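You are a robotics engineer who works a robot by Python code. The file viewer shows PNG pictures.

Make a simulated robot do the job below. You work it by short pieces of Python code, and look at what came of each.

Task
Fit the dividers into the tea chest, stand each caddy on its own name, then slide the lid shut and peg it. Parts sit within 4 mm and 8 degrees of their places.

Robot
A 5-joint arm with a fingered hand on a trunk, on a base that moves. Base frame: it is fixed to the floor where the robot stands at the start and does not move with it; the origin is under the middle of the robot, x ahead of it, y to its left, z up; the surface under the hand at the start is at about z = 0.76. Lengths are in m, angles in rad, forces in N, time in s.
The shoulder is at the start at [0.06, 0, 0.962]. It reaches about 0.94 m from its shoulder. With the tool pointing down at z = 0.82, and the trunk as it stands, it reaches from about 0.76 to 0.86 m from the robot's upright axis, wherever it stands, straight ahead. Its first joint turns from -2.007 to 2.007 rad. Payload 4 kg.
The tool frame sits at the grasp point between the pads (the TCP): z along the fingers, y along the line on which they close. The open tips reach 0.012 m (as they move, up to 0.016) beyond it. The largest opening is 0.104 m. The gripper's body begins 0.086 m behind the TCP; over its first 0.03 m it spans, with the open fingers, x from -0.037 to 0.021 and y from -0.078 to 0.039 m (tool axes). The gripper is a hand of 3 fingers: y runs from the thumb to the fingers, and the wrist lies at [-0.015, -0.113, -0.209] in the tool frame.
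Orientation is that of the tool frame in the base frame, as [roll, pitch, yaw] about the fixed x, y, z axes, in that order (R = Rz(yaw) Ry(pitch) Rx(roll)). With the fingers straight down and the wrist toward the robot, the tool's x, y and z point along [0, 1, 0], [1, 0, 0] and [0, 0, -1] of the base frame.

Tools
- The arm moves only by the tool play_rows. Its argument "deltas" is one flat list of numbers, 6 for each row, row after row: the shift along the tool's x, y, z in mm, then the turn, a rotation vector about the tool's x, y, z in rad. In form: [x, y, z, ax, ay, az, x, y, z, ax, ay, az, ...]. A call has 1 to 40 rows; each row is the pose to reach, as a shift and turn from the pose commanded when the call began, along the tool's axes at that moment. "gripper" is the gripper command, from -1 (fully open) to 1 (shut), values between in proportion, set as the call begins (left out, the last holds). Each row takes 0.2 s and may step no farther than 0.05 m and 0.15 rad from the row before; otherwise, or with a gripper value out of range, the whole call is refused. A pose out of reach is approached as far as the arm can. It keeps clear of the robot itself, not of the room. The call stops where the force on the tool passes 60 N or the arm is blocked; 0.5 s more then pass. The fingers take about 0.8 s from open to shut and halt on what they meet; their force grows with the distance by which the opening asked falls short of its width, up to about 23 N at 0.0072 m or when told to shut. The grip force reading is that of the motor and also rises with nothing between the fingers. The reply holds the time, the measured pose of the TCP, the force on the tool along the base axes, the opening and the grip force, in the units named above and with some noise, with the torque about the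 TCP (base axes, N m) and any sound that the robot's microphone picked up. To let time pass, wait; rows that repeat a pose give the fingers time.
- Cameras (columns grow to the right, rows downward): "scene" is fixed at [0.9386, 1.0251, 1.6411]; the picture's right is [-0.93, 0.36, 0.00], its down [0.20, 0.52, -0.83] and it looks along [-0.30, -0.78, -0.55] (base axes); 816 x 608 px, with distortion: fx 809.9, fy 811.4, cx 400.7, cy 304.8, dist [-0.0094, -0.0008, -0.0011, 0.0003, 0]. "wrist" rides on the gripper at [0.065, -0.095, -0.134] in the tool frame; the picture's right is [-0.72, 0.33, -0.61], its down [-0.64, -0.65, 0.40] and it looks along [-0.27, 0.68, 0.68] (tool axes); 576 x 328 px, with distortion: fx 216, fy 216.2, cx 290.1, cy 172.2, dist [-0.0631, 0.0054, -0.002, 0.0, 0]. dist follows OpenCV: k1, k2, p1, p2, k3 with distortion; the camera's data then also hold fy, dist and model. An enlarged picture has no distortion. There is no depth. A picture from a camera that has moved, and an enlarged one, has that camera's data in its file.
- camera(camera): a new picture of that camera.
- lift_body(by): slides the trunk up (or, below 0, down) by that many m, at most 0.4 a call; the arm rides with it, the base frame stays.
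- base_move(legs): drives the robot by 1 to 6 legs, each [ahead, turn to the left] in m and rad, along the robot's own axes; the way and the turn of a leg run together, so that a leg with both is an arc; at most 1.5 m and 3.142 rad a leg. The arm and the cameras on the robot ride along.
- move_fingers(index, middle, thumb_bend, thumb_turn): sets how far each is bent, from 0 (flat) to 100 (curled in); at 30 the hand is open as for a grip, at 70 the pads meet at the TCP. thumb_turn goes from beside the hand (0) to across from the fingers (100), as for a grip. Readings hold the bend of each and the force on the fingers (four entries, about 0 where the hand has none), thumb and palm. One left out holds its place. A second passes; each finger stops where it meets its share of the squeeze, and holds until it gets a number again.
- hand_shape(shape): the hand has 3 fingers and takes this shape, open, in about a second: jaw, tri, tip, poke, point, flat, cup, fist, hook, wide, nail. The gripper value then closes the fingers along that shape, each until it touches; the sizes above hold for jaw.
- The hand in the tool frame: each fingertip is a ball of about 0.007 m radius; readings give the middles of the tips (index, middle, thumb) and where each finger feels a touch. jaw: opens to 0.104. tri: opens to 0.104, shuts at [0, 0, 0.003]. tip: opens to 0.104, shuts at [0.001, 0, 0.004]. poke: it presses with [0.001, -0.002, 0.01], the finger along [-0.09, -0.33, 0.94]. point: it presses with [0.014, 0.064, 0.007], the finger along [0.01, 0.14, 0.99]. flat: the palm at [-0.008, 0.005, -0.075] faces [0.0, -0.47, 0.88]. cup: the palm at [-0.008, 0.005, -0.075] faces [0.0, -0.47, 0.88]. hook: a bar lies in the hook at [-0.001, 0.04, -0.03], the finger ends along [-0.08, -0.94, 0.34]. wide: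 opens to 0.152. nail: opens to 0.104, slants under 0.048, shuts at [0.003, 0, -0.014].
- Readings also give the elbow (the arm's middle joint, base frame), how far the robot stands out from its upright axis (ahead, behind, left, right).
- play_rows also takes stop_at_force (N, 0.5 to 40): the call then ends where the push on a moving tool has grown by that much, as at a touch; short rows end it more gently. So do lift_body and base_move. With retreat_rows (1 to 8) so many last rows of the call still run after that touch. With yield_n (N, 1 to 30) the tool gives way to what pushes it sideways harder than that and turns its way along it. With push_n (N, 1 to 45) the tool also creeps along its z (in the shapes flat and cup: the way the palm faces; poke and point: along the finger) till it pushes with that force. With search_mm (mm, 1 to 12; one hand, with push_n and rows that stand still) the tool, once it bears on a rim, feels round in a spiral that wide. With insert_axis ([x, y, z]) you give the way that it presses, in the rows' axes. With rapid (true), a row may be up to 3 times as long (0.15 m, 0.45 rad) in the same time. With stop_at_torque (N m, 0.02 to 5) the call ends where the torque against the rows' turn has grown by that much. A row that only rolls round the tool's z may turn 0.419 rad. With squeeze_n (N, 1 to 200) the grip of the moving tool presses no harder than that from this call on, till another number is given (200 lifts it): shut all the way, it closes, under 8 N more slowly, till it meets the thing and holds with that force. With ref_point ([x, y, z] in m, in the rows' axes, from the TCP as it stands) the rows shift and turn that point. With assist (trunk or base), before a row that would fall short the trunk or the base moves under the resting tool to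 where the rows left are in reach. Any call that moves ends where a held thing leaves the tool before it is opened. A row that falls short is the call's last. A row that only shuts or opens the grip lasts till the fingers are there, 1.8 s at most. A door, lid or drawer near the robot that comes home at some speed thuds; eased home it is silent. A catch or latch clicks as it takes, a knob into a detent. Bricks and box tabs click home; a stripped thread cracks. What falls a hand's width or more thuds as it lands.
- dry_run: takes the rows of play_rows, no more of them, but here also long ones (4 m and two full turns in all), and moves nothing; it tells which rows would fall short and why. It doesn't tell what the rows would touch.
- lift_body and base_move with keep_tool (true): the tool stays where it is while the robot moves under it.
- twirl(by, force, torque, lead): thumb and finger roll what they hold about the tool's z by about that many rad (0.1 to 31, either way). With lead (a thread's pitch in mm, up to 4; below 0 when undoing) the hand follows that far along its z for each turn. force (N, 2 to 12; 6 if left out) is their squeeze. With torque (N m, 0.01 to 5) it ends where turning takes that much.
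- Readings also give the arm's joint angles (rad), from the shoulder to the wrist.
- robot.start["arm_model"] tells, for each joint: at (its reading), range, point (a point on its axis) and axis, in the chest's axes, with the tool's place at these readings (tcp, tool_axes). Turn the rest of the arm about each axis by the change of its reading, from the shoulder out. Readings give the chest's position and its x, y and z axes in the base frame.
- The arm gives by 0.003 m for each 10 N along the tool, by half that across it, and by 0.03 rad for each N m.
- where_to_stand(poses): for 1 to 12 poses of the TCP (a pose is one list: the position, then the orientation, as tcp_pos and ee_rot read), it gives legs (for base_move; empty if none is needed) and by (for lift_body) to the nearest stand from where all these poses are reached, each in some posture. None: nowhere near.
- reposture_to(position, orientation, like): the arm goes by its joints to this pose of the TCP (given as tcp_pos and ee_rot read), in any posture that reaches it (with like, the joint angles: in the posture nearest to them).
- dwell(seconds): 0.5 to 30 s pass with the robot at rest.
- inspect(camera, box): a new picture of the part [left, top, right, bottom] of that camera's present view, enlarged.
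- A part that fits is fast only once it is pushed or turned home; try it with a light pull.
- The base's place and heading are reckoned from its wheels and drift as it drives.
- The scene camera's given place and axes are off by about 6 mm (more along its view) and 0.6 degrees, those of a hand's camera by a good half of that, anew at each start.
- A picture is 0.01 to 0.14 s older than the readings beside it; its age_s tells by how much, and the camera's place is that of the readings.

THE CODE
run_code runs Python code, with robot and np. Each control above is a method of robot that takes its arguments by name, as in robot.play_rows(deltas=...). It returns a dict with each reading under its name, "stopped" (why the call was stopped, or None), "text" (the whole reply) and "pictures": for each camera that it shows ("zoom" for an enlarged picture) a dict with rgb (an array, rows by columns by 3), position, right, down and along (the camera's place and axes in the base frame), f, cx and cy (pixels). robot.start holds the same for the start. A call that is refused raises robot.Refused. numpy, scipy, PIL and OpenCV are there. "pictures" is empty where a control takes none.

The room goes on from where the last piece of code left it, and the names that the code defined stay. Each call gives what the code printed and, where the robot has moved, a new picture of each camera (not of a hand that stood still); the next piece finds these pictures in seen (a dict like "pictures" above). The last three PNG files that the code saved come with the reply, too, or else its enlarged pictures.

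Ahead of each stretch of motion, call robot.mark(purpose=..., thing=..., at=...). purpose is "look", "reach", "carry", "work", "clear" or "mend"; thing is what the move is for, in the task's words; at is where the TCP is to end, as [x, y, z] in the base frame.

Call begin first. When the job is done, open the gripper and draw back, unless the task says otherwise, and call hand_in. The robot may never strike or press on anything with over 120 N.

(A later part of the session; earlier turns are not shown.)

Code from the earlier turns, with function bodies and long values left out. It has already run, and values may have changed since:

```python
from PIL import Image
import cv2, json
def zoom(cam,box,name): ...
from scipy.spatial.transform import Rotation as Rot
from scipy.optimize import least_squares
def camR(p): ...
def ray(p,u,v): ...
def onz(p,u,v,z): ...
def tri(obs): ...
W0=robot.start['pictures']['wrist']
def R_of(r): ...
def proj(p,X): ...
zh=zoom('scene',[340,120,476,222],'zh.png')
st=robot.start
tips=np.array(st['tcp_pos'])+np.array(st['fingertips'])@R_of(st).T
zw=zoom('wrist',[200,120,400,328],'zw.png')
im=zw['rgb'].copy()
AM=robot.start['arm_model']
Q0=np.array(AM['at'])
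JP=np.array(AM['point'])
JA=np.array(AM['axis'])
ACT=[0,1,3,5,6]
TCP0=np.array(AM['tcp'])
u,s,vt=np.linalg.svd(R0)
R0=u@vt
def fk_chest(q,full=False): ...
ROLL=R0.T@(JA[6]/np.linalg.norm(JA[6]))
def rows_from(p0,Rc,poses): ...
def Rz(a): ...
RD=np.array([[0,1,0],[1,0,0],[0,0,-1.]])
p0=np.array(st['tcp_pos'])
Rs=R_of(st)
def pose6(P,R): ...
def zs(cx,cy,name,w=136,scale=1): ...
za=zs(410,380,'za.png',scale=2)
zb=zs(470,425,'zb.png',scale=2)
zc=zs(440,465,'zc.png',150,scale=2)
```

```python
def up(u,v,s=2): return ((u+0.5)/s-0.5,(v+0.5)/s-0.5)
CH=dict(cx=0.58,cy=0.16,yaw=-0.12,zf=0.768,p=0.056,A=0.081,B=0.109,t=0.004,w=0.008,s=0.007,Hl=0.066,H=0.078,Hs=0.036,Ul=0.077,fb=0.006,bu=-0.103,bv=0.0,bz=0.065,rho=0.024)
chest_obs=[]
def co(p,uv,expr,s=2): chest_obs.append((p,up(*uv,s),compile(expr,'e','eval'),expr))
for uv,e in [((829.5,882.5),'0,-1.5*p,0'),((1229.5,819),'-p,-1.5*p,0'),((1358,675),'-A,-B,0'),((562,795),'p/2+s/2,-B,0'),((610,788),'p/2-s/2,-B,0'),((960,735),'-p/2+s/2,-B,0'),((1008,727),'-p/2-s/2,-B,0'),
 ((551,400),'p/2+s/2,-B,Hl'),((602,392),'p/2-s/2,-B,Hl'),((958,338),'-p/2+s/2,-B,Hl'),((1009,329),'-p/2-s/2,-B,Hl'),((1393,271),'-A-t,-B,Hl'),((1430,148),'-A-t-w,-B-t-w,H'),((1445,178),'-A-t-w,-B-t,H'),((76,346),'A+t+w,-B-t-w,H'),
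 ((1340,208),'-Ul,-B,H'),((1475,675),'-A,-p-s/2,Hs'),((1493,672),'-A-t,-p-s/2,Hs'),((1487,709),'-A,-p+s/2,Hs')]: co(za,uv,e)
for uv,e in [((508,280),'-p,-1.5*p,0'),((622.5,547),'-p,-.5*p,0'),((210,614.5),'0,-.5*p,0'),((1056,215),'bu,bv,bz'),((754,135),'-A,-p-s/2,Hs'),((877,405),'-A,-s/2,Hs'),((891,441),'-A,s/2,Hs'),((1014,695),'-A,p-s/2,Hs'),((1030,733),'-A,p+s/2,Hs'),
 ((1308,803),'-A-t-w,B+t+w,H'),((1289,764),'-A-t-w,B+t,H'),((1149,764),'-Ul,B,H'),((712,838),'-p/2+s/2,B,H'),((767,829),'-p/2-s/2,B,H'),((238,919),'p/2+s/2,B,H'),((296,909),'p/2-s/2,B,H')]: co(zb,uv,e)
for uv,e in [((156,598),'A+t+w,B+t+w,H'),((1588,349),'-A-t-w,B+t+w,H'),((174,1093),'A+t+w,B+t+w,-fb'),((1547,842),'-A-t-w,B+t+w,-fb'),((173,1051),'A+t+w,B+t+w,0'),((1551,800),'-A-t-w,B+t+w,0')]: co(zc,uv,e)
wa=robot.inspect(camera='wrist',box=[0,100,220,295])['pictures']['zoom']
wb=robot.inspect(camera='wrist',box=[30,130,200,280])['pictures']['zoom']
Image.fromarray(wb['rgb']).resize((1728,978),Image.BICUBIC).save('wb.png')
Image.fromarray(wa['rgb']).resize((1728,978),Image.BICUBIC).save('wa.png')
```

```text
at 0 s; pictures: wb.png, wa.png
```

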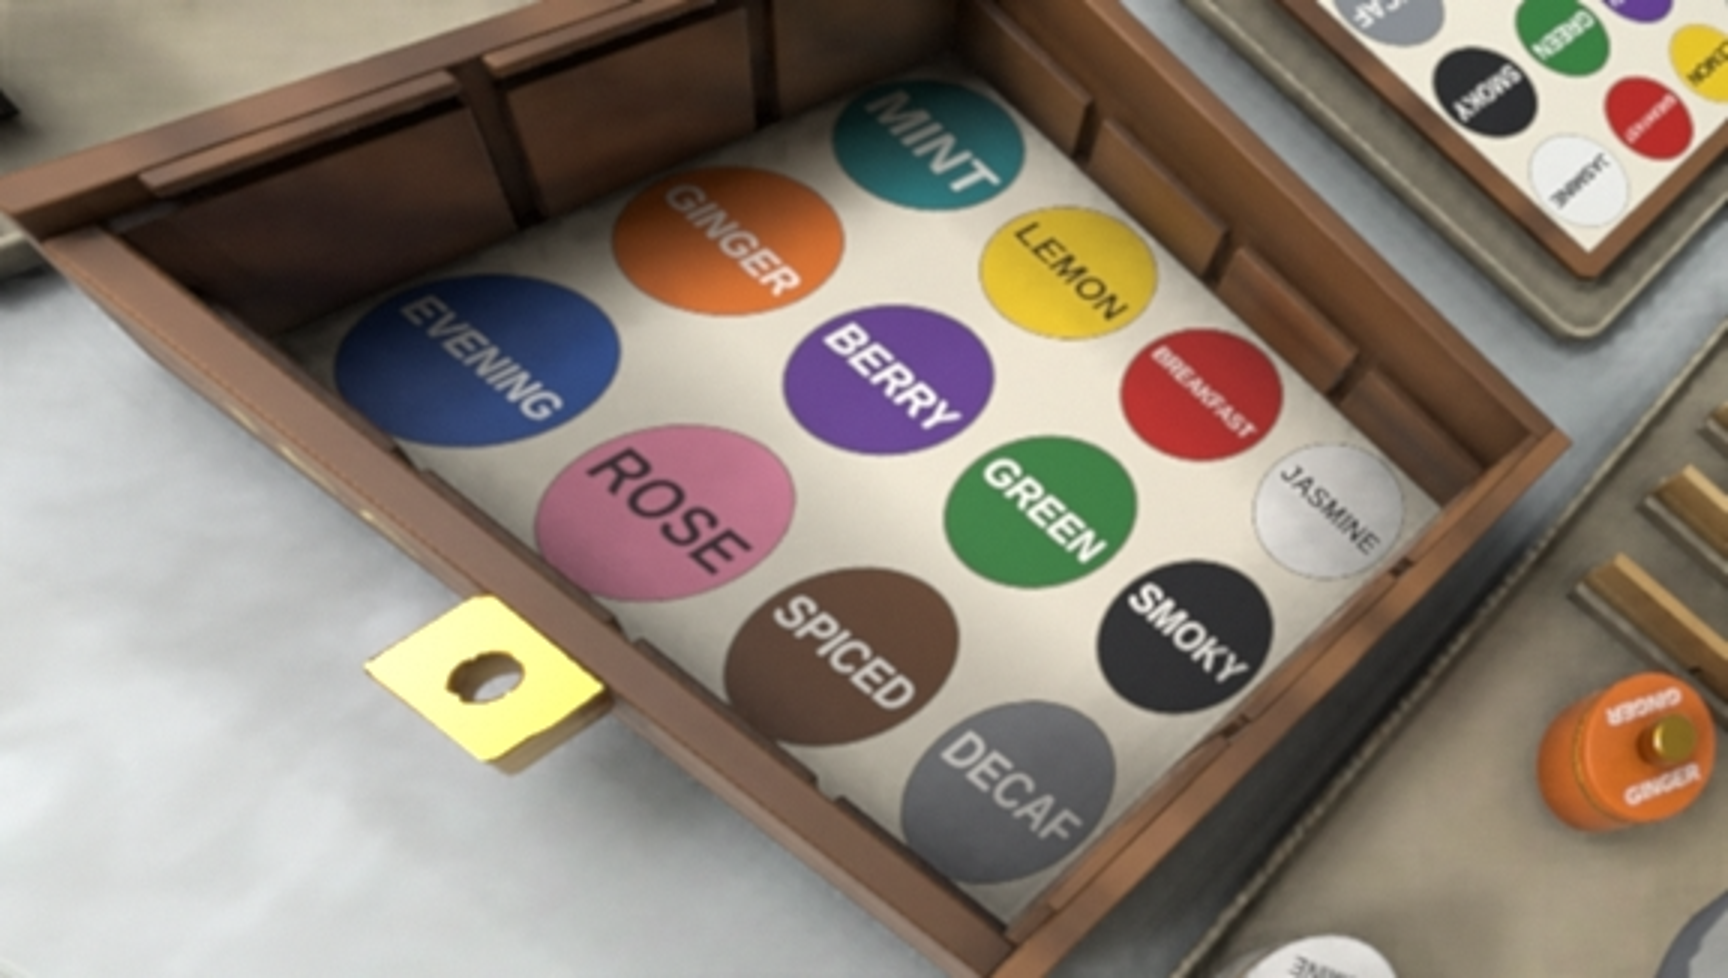

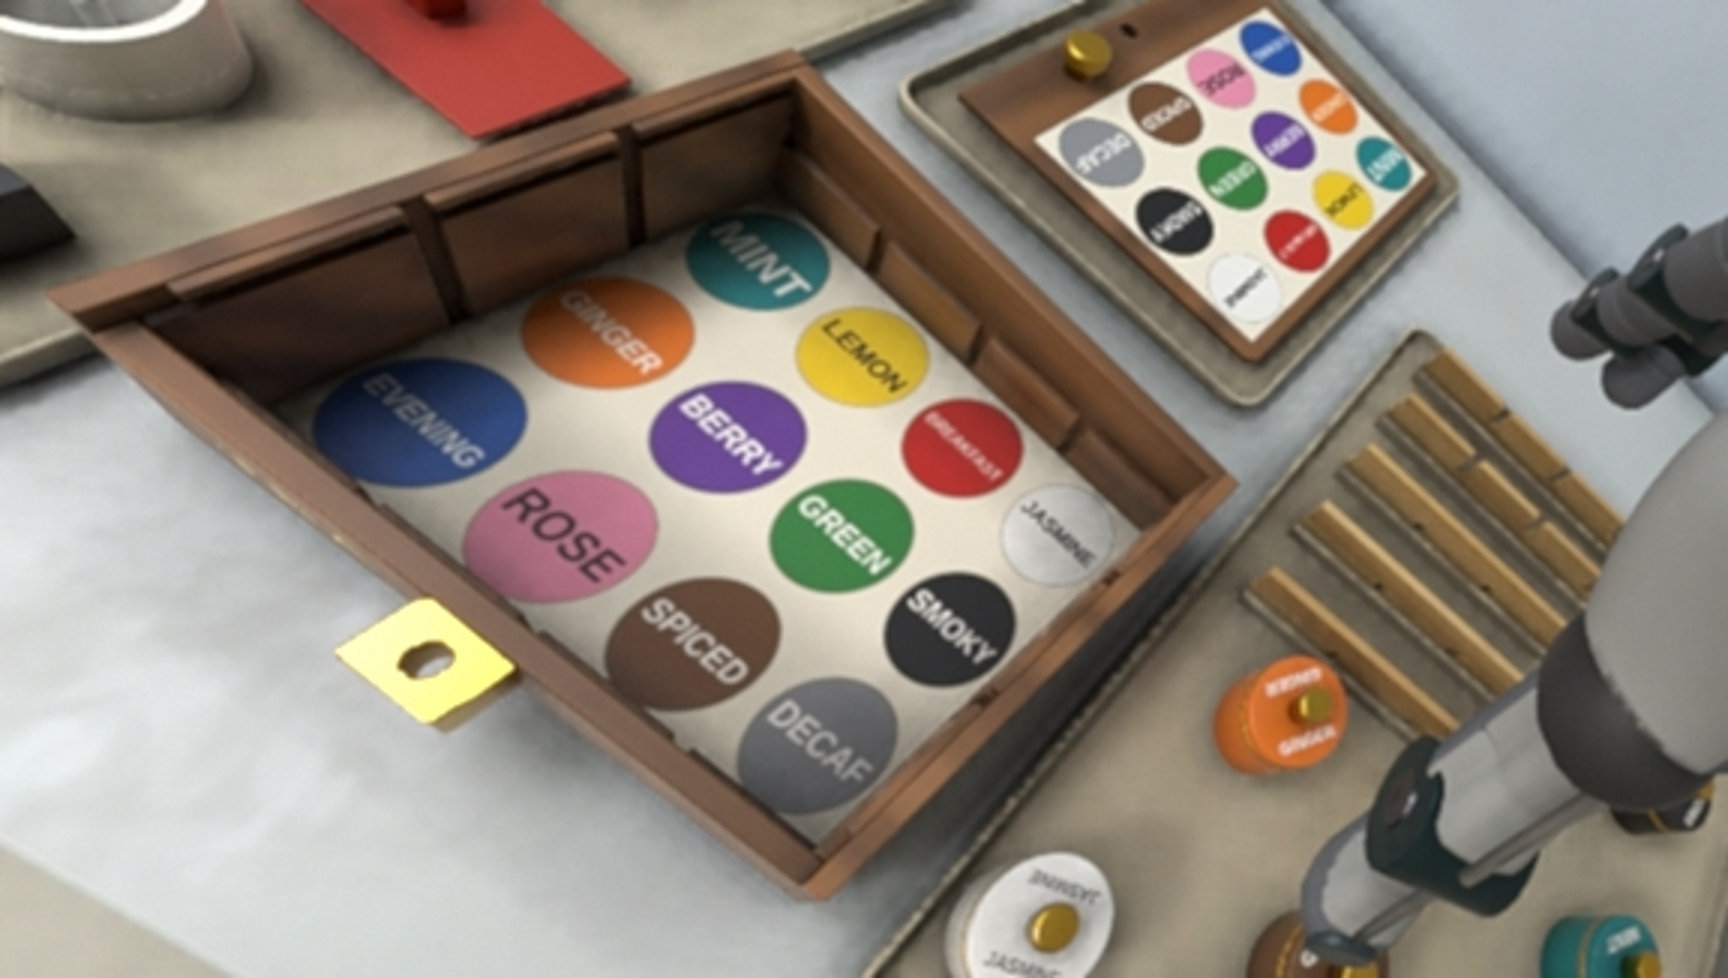

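```python
from scipy.ndimage import map_coordinates, gaussian_filter
print(wa['position'],wa['right'],wa['along'],W0['position'])
CAL=dict(s=np.zeros(6),w=np.zeros(6))
def is_scene(p): return abs(p['position'][0]-0.9386)<1e-3 and abs(p['position'][2]-1.6411)<1e-3
def cc(p,cal=None,extra=None):
    if p.get('cor'): return p
    cal=cal or CAL;q=dict(p);R=camR(p);c=cal['s'] if is_scene(p) else cal['w']
    if extra is not None: c=c+extra
    q['position']=np.array(p['position'])+R@c[:3];R=R@Rot.from_rotvec(c[3:]).as_matrix()
    q['right'],q['down'],q['along']=R.T;q['cor']=True;return q
def chw(ch,L):
    L=np.atleast_2d(np.array(L,float));return L@Rz(ch['yaw']).T+np.array([ch['cx'],ch['cy'],ch['zf']])
for uv,e in [((486,677),'bu,bv,bz'),((1575,442),'A+t+w,-B-t-w,H'),((1090,103),'A,p+s/2,Hs'),((1229,232),'A,s/2,Hs'),((1358,353),'A,-p+s/2,Hs'),((450,73),'-p/2-s/2,B+t,H'),((140,177),'-Ul,B+t,H')][:2]: co(wb,uv,e,3)
for uv,e in [((477,360),'-p,1.5*p,0'),((728,240),'0,1.5*p,0'),((929,145),'p,1.5*p,0'),((1068,272),'p,.5*p,0'),((888,380),'0,.5*p,0'),((665,512),'-p,.5*p,0'),((841,656),'-p,-.5*p,0'),((1041,511),'0,-.5*p,0'),((1201,394),'p,-.5*p,0'),((1328,510),'p,-1.5*p,0'),((1185,636),'0,-1.5*p,0'),((1008,792),'-p,-1.5*p,0')]: co(wb,uv,e,3)
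for uv,e in [((46,297),'-A-t-w,B+t+w,H'),((795,50),'A+t+w,B+t+w,H'),((1238,484),'A+t+w,-B-t-w,H'),((826,900),'-A-t-w,-B-t-w,H')]: co(wa,uv,e,3)
tip_obs=[(zh,(630,444),tips[2]),(zh,(200,534),tips[0])]
wtip_obs=[(zw,up(566,144),tips[0]),(zw,up(601,177),tips[1]),(zw,up(413,531),tips[2])]
keys=list(CH.keys())
def res(x):
    ch=dict(zip(keys,x[:len(keys)]));cal=dict(s=x[-12:-6],w=x[-6:]);r=[];cache={}
    for p,uv,e,_ in chest_obs:
        q=cache.setdefault(id(p),None) or cc(p,cal);cache[id(p)]=q
        r+=list((proj(q,chw(ch,eval(e,{},ch)))[0]-uv)/(1.2 if is_scene(p) else 0.8))
    for p,uv,X in tip_obs: r+=list((proj(cc(p,cal),X)[0]-uv)/5)
    for p,uv,X in wtip_obs: r+=list((proj(cc(p,cal),X)[0]-uv)/1.5)
    r+=list(cal['s']/np.array([.005,.005,.008,.008,.008,.008]))+list(cal['w']/np.array([.003,.003,.004,.005,.005,.005]))
    r+=[(ch['rho']-0.024)/0.001,(ch['zf']-0.768)/0.01]
    return np.array(r)
x0=np.r_[[CH[k] for k in keys],np.zeros(12)]
sol=least_squares(res,x0,x_scale=0.001,loss='soft_l1')
cov=np.linalg.inv(sol.jac.T@sol.jac);sd=np.sqrt(np.diag(cov))
for k,v,s_ in zip(keys,sol.x,sd): print(k,round(v,4),round(s_,4))
CH=dict(zip(keys,sol.x));CAL=dict(s=sol.x[-12:-6],w=sol.x[-6:]);print(CAL,sd[-12:]);print(np.round(sol.fun,1))
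```

```text
[0.4578 0.0767 1.2418] [ 0.3236 -0.7172  0.6172] [ 0.6834 -0.274  -0.6767] [0.4578 0.0767 1.2418]
cx 0.5828 0.0011
cy 0.1544 0.0016
yaw -0.1367 0.0039
zf 0.7731 0.003
p 0.0565 0.0004
A 0.0826 0.0006
B 0.1109 0.0008
t 0.0033 0.0003
w 0.0078 0.0003
s 0.0069 0.0002
Hl 0.0691 0.0006
H 0.081 0.0007
Hs 0.0395 0.0004
Ul 0.0781 0.0006
fb 0.0074 0.0004
bu -0.1038 0.0008
bv 0.0001 0.0006
bz 0.0698 0.0008
rho 0.024 0.001
{'s': array([-0.0026,  0.0028,  0.0065,  0.0055, -0.0109,  0.0072]), 'w': array([ 0.    ,  0.0023,  0.0019,  0.0017,  0.0037, -0.0032])} [0.0042 0.0027 0.0082 0.0019 0.0032 0.0023 0.0008 0.001  0.0013 0.0039 0.0031 0.0041]
[-0.2 -0.4 -0.2 -0.5  0.2 -1.2 -0.4  1.1  0.   0.8 -0.7  0.1 -0.6  0.2 -0.2 -0.5 -0.4 -0.3  0.6 -0.2  0.1  0.5  0.7  0.6 -0.5 -0.5  0.1  0.6 -0.   0.1  0.4
  0.8 -1.   0.2  1.5 -0.1  0.3 -0.6  0.2 -0.6  0.2 -0.8  0.  -0.5 -0.4  0.  -0.9  0.6  0.7  0.3  1.6 -0.4  0.4  0.2  1.  -0.2 -0.2  0.7 -1.6 -1.6 -0.3 -0.4
 -0.6 -0.   0.4 -0.4 -0.1 -0.1  0.1 -0.1  0.4 -0.  -0.2  0.9  0.4 -0.  -0.4 -0.   0.2  0.9 -0.7  1.  -0.3  0.2 -2.1  0.4  1.   0.1  0.4  0.3 -0.3  0.   0.
  0.3  0.5 -0.2  0.8  0.2  1.  -0.1  0.1  0.1  0.1  0.1  0.   0.1  0.1 -0.   0.7 -0.6 -2.5 -1.5 -2.6 -0.7  0.1  0.2 -0.6  0.8  0.2 -1.   0.1  0.1 -0.6  0.4
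 -0.6  1.   0.6 -0.7 -0.5  0.6  0.8  0.7 -1.4  0.9  0.   0.8  0.5  0.3  0.7 -0.6  0.   0.5]
at 0 s; pictures: none, as the robot has not moved
```

```python
zd=zs(265,355,'zd.png',scale=2);ze=zs(315,345,'ze.png',scale=2)
wc=robot.inspect(camera='wrist',box=[205,150,320,250])['pictures']['zoom']
Image.fromarray(wc['rgb']).resize((1152,652),Image.BICUBIC).save('wc.png')
```

```text
at 0 s; pictures: zd.png, ze.png, wc.png
```

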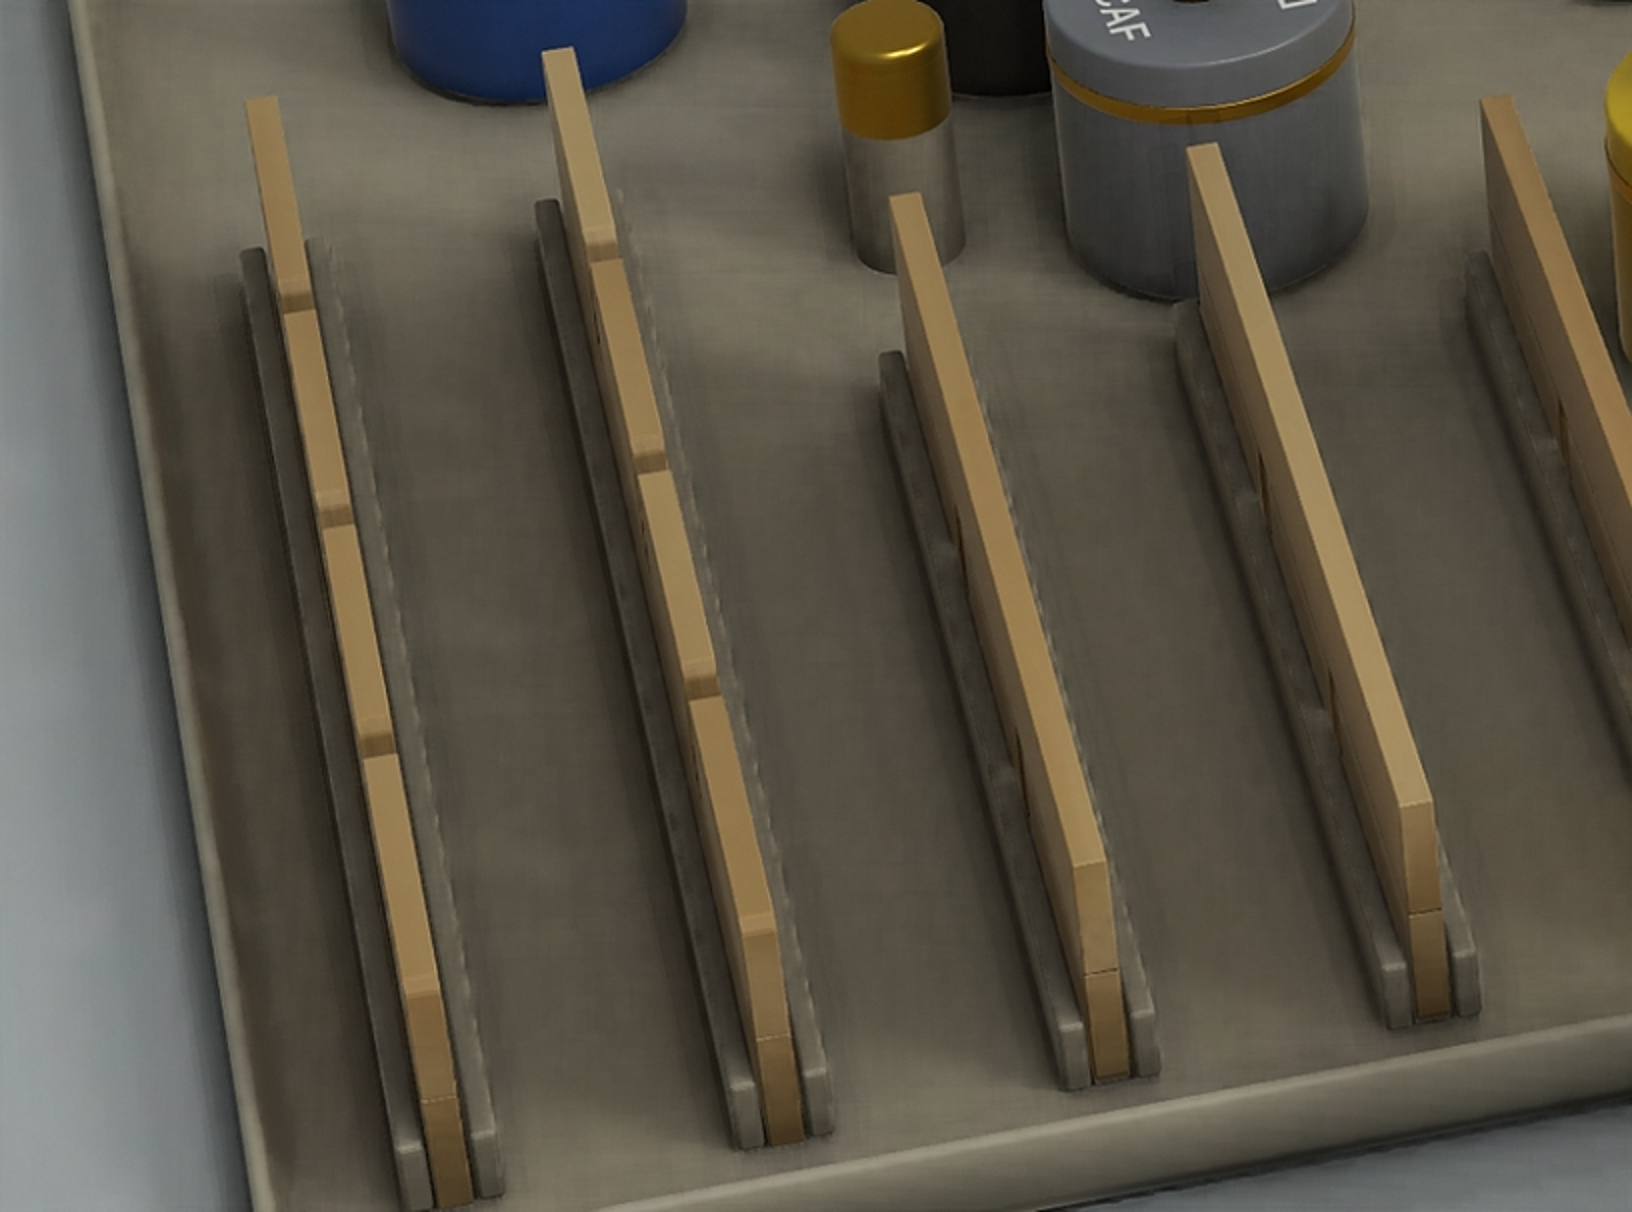

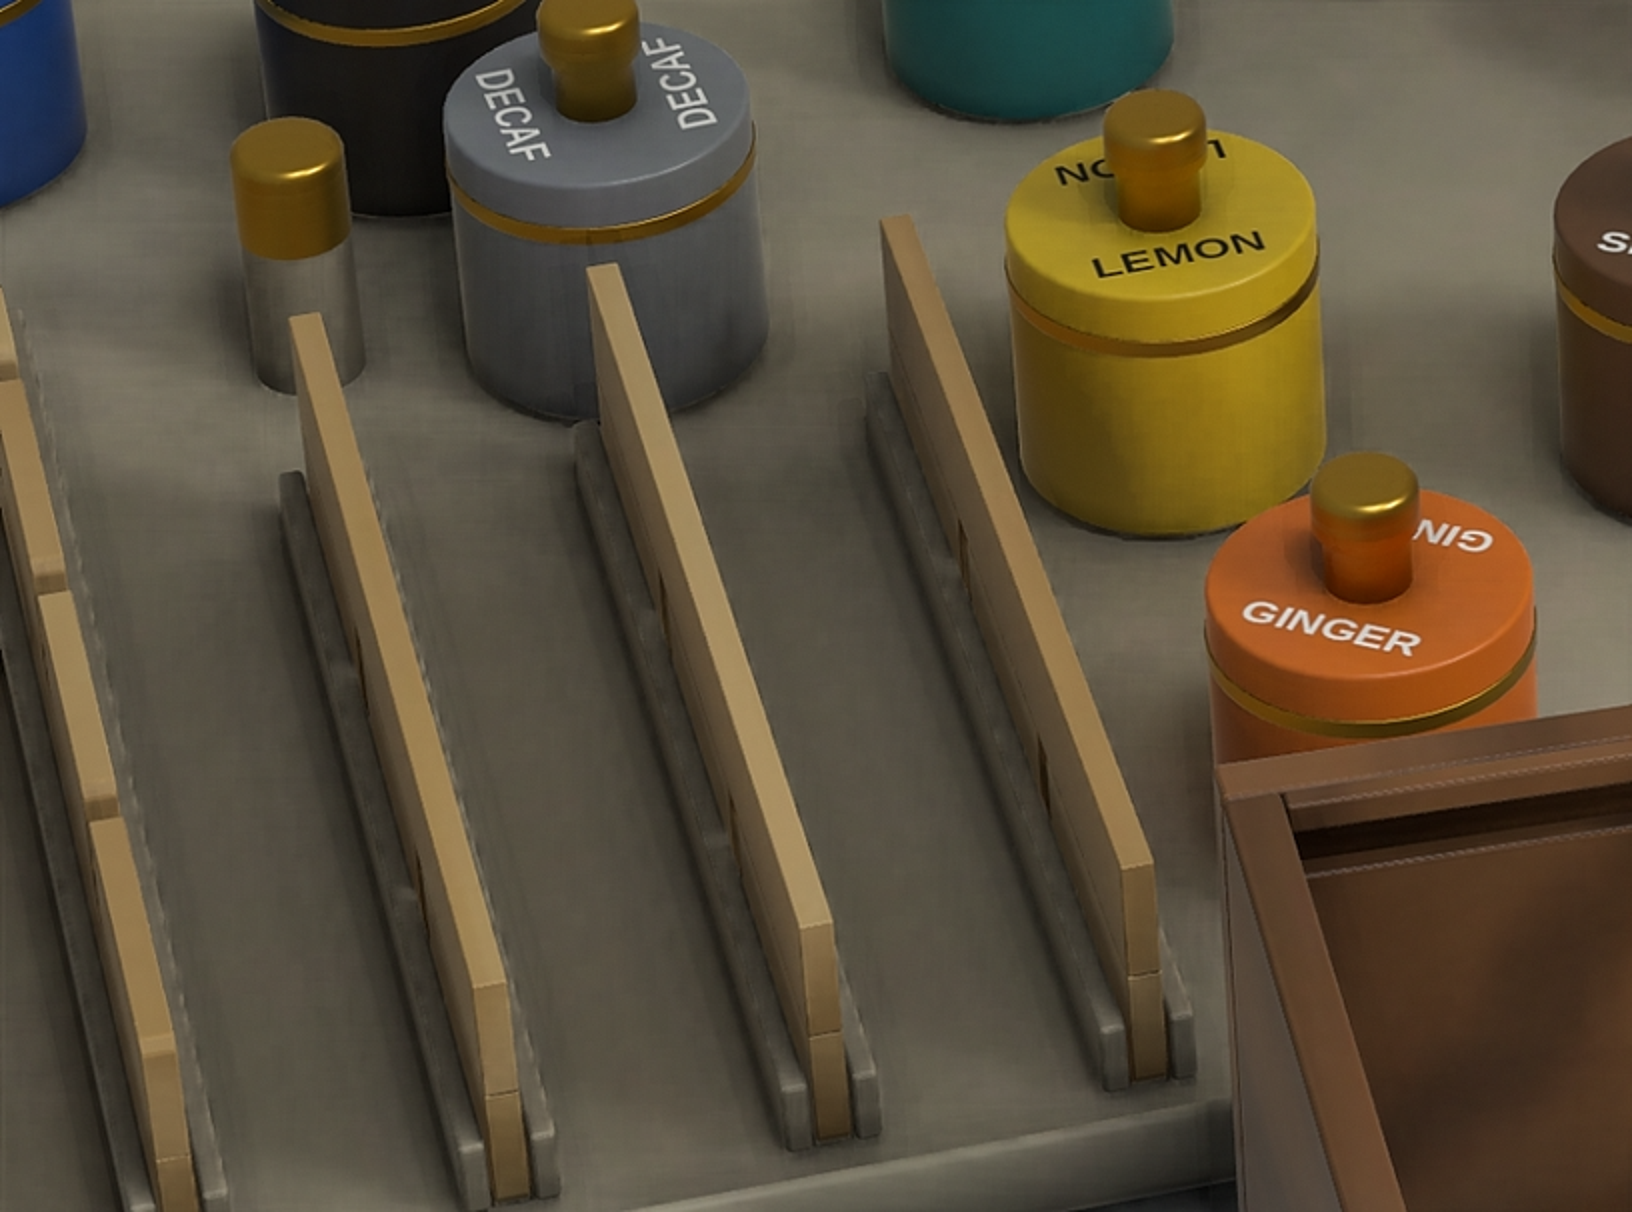

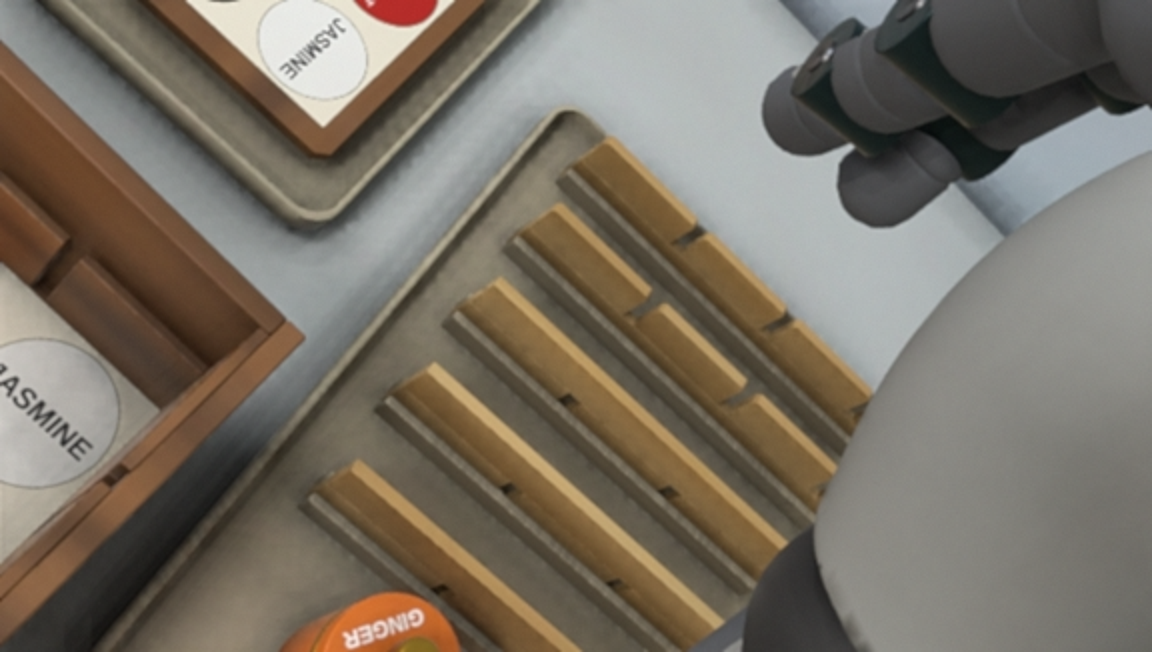

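```python
def vert(p,X,u,v):
    o,d=ray(p,u,v);t=np.dot(X[:2]-o[:2],d[:2])/np.dot(d[:2],d[:2]);Y=o+t*d;return Y[2],np.linalg.norm(Y[:2]-X[:2])
DIV={}
for n,p,a,b,c,w_ in [('L1',zd,(424,990),(455,1204),(261,98),(613,139)),('L2',zd,(760,930),(785,1143),(557,49),(563,205)),('S1',zd,(1088,863),(1111,1079),(905,195),(503,279)),('S2',zd,(1416,804),(1433,1018),(1201,145),(437,364)),('S3',ze,(1137,866),(1148,1078),(895,217),(359,461))]:
    X,e=tri([(cc(p),*up(*a)),(cc(wc),*up(*w_))]);zb_=vert(cc(p),X,*up(*b));Y=onz(cc(p),*up(*c),X[2])
    print(n,X,e,zb_,Y,np.linalg.norm(X-Y),np.degrees(np.arctan2(-(X-Y)[0],(X-Y)[1])))
    DIV[n]=(p,a,b,c,w_)
print('thick',33/2/zd['f']*np.linalg.norm(X-zd['position']))
zf_=zs(275,300,'zf.png',scale=2);zg=zs(385,290,'zg.png',scale=2);zl=zs(265,480,'zl.png',150,scale=2)
```

```text
L1 [ 0.8412 -0.0413  0.8046] [0.0019, 0.0019] (np.float64(0.7649145936576175), np.float64(0.0006591864638885048)) [ 0.8218 -0.265   0.8046] 0.22452041095900363 -4.954259533373241
L2 [ 0.7962 -0.0374  0.8049] [0.0024, 0.0024] (np.float64(0.7649063507841968), np.float64(0.0009977467012920395)) [ 0.7765 -0.2611  0.8049] 0.22454127365487167 -5.030437015927711
S1 [ 0.7508 -0.0328  0.806 ] [0.0017, 0.0017] (np.float64(0.7660473816106802), np.float64(0.0010162055857624098)) [ 0.7357 -0.1999  0.806 ] 0.16775999825754442 -5.157916173592411
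S2 [ 0.7053 -0.0288  0.806 ] [0.0018, 0.0018] (np.float64(0.7664060995803725), np.float64(0.0011189913819788847)) [ 0.6905 -0.1962  0.806 ] 0.16810488941173787 -5.0611550196448345
S3 [ 0.6599 -0.0243  0.806 ] [0.0014, 0.0014] (np.float64(0.767123051414124), np.float64(0.0007202361856628664)) [ 0.6451 -0.1922  0.806 ] 0.16854670686738787 -5.022539034963186
thick 0.004659895753424325
at 0 s; pictures: zf.png, zg.png, zl.png
```

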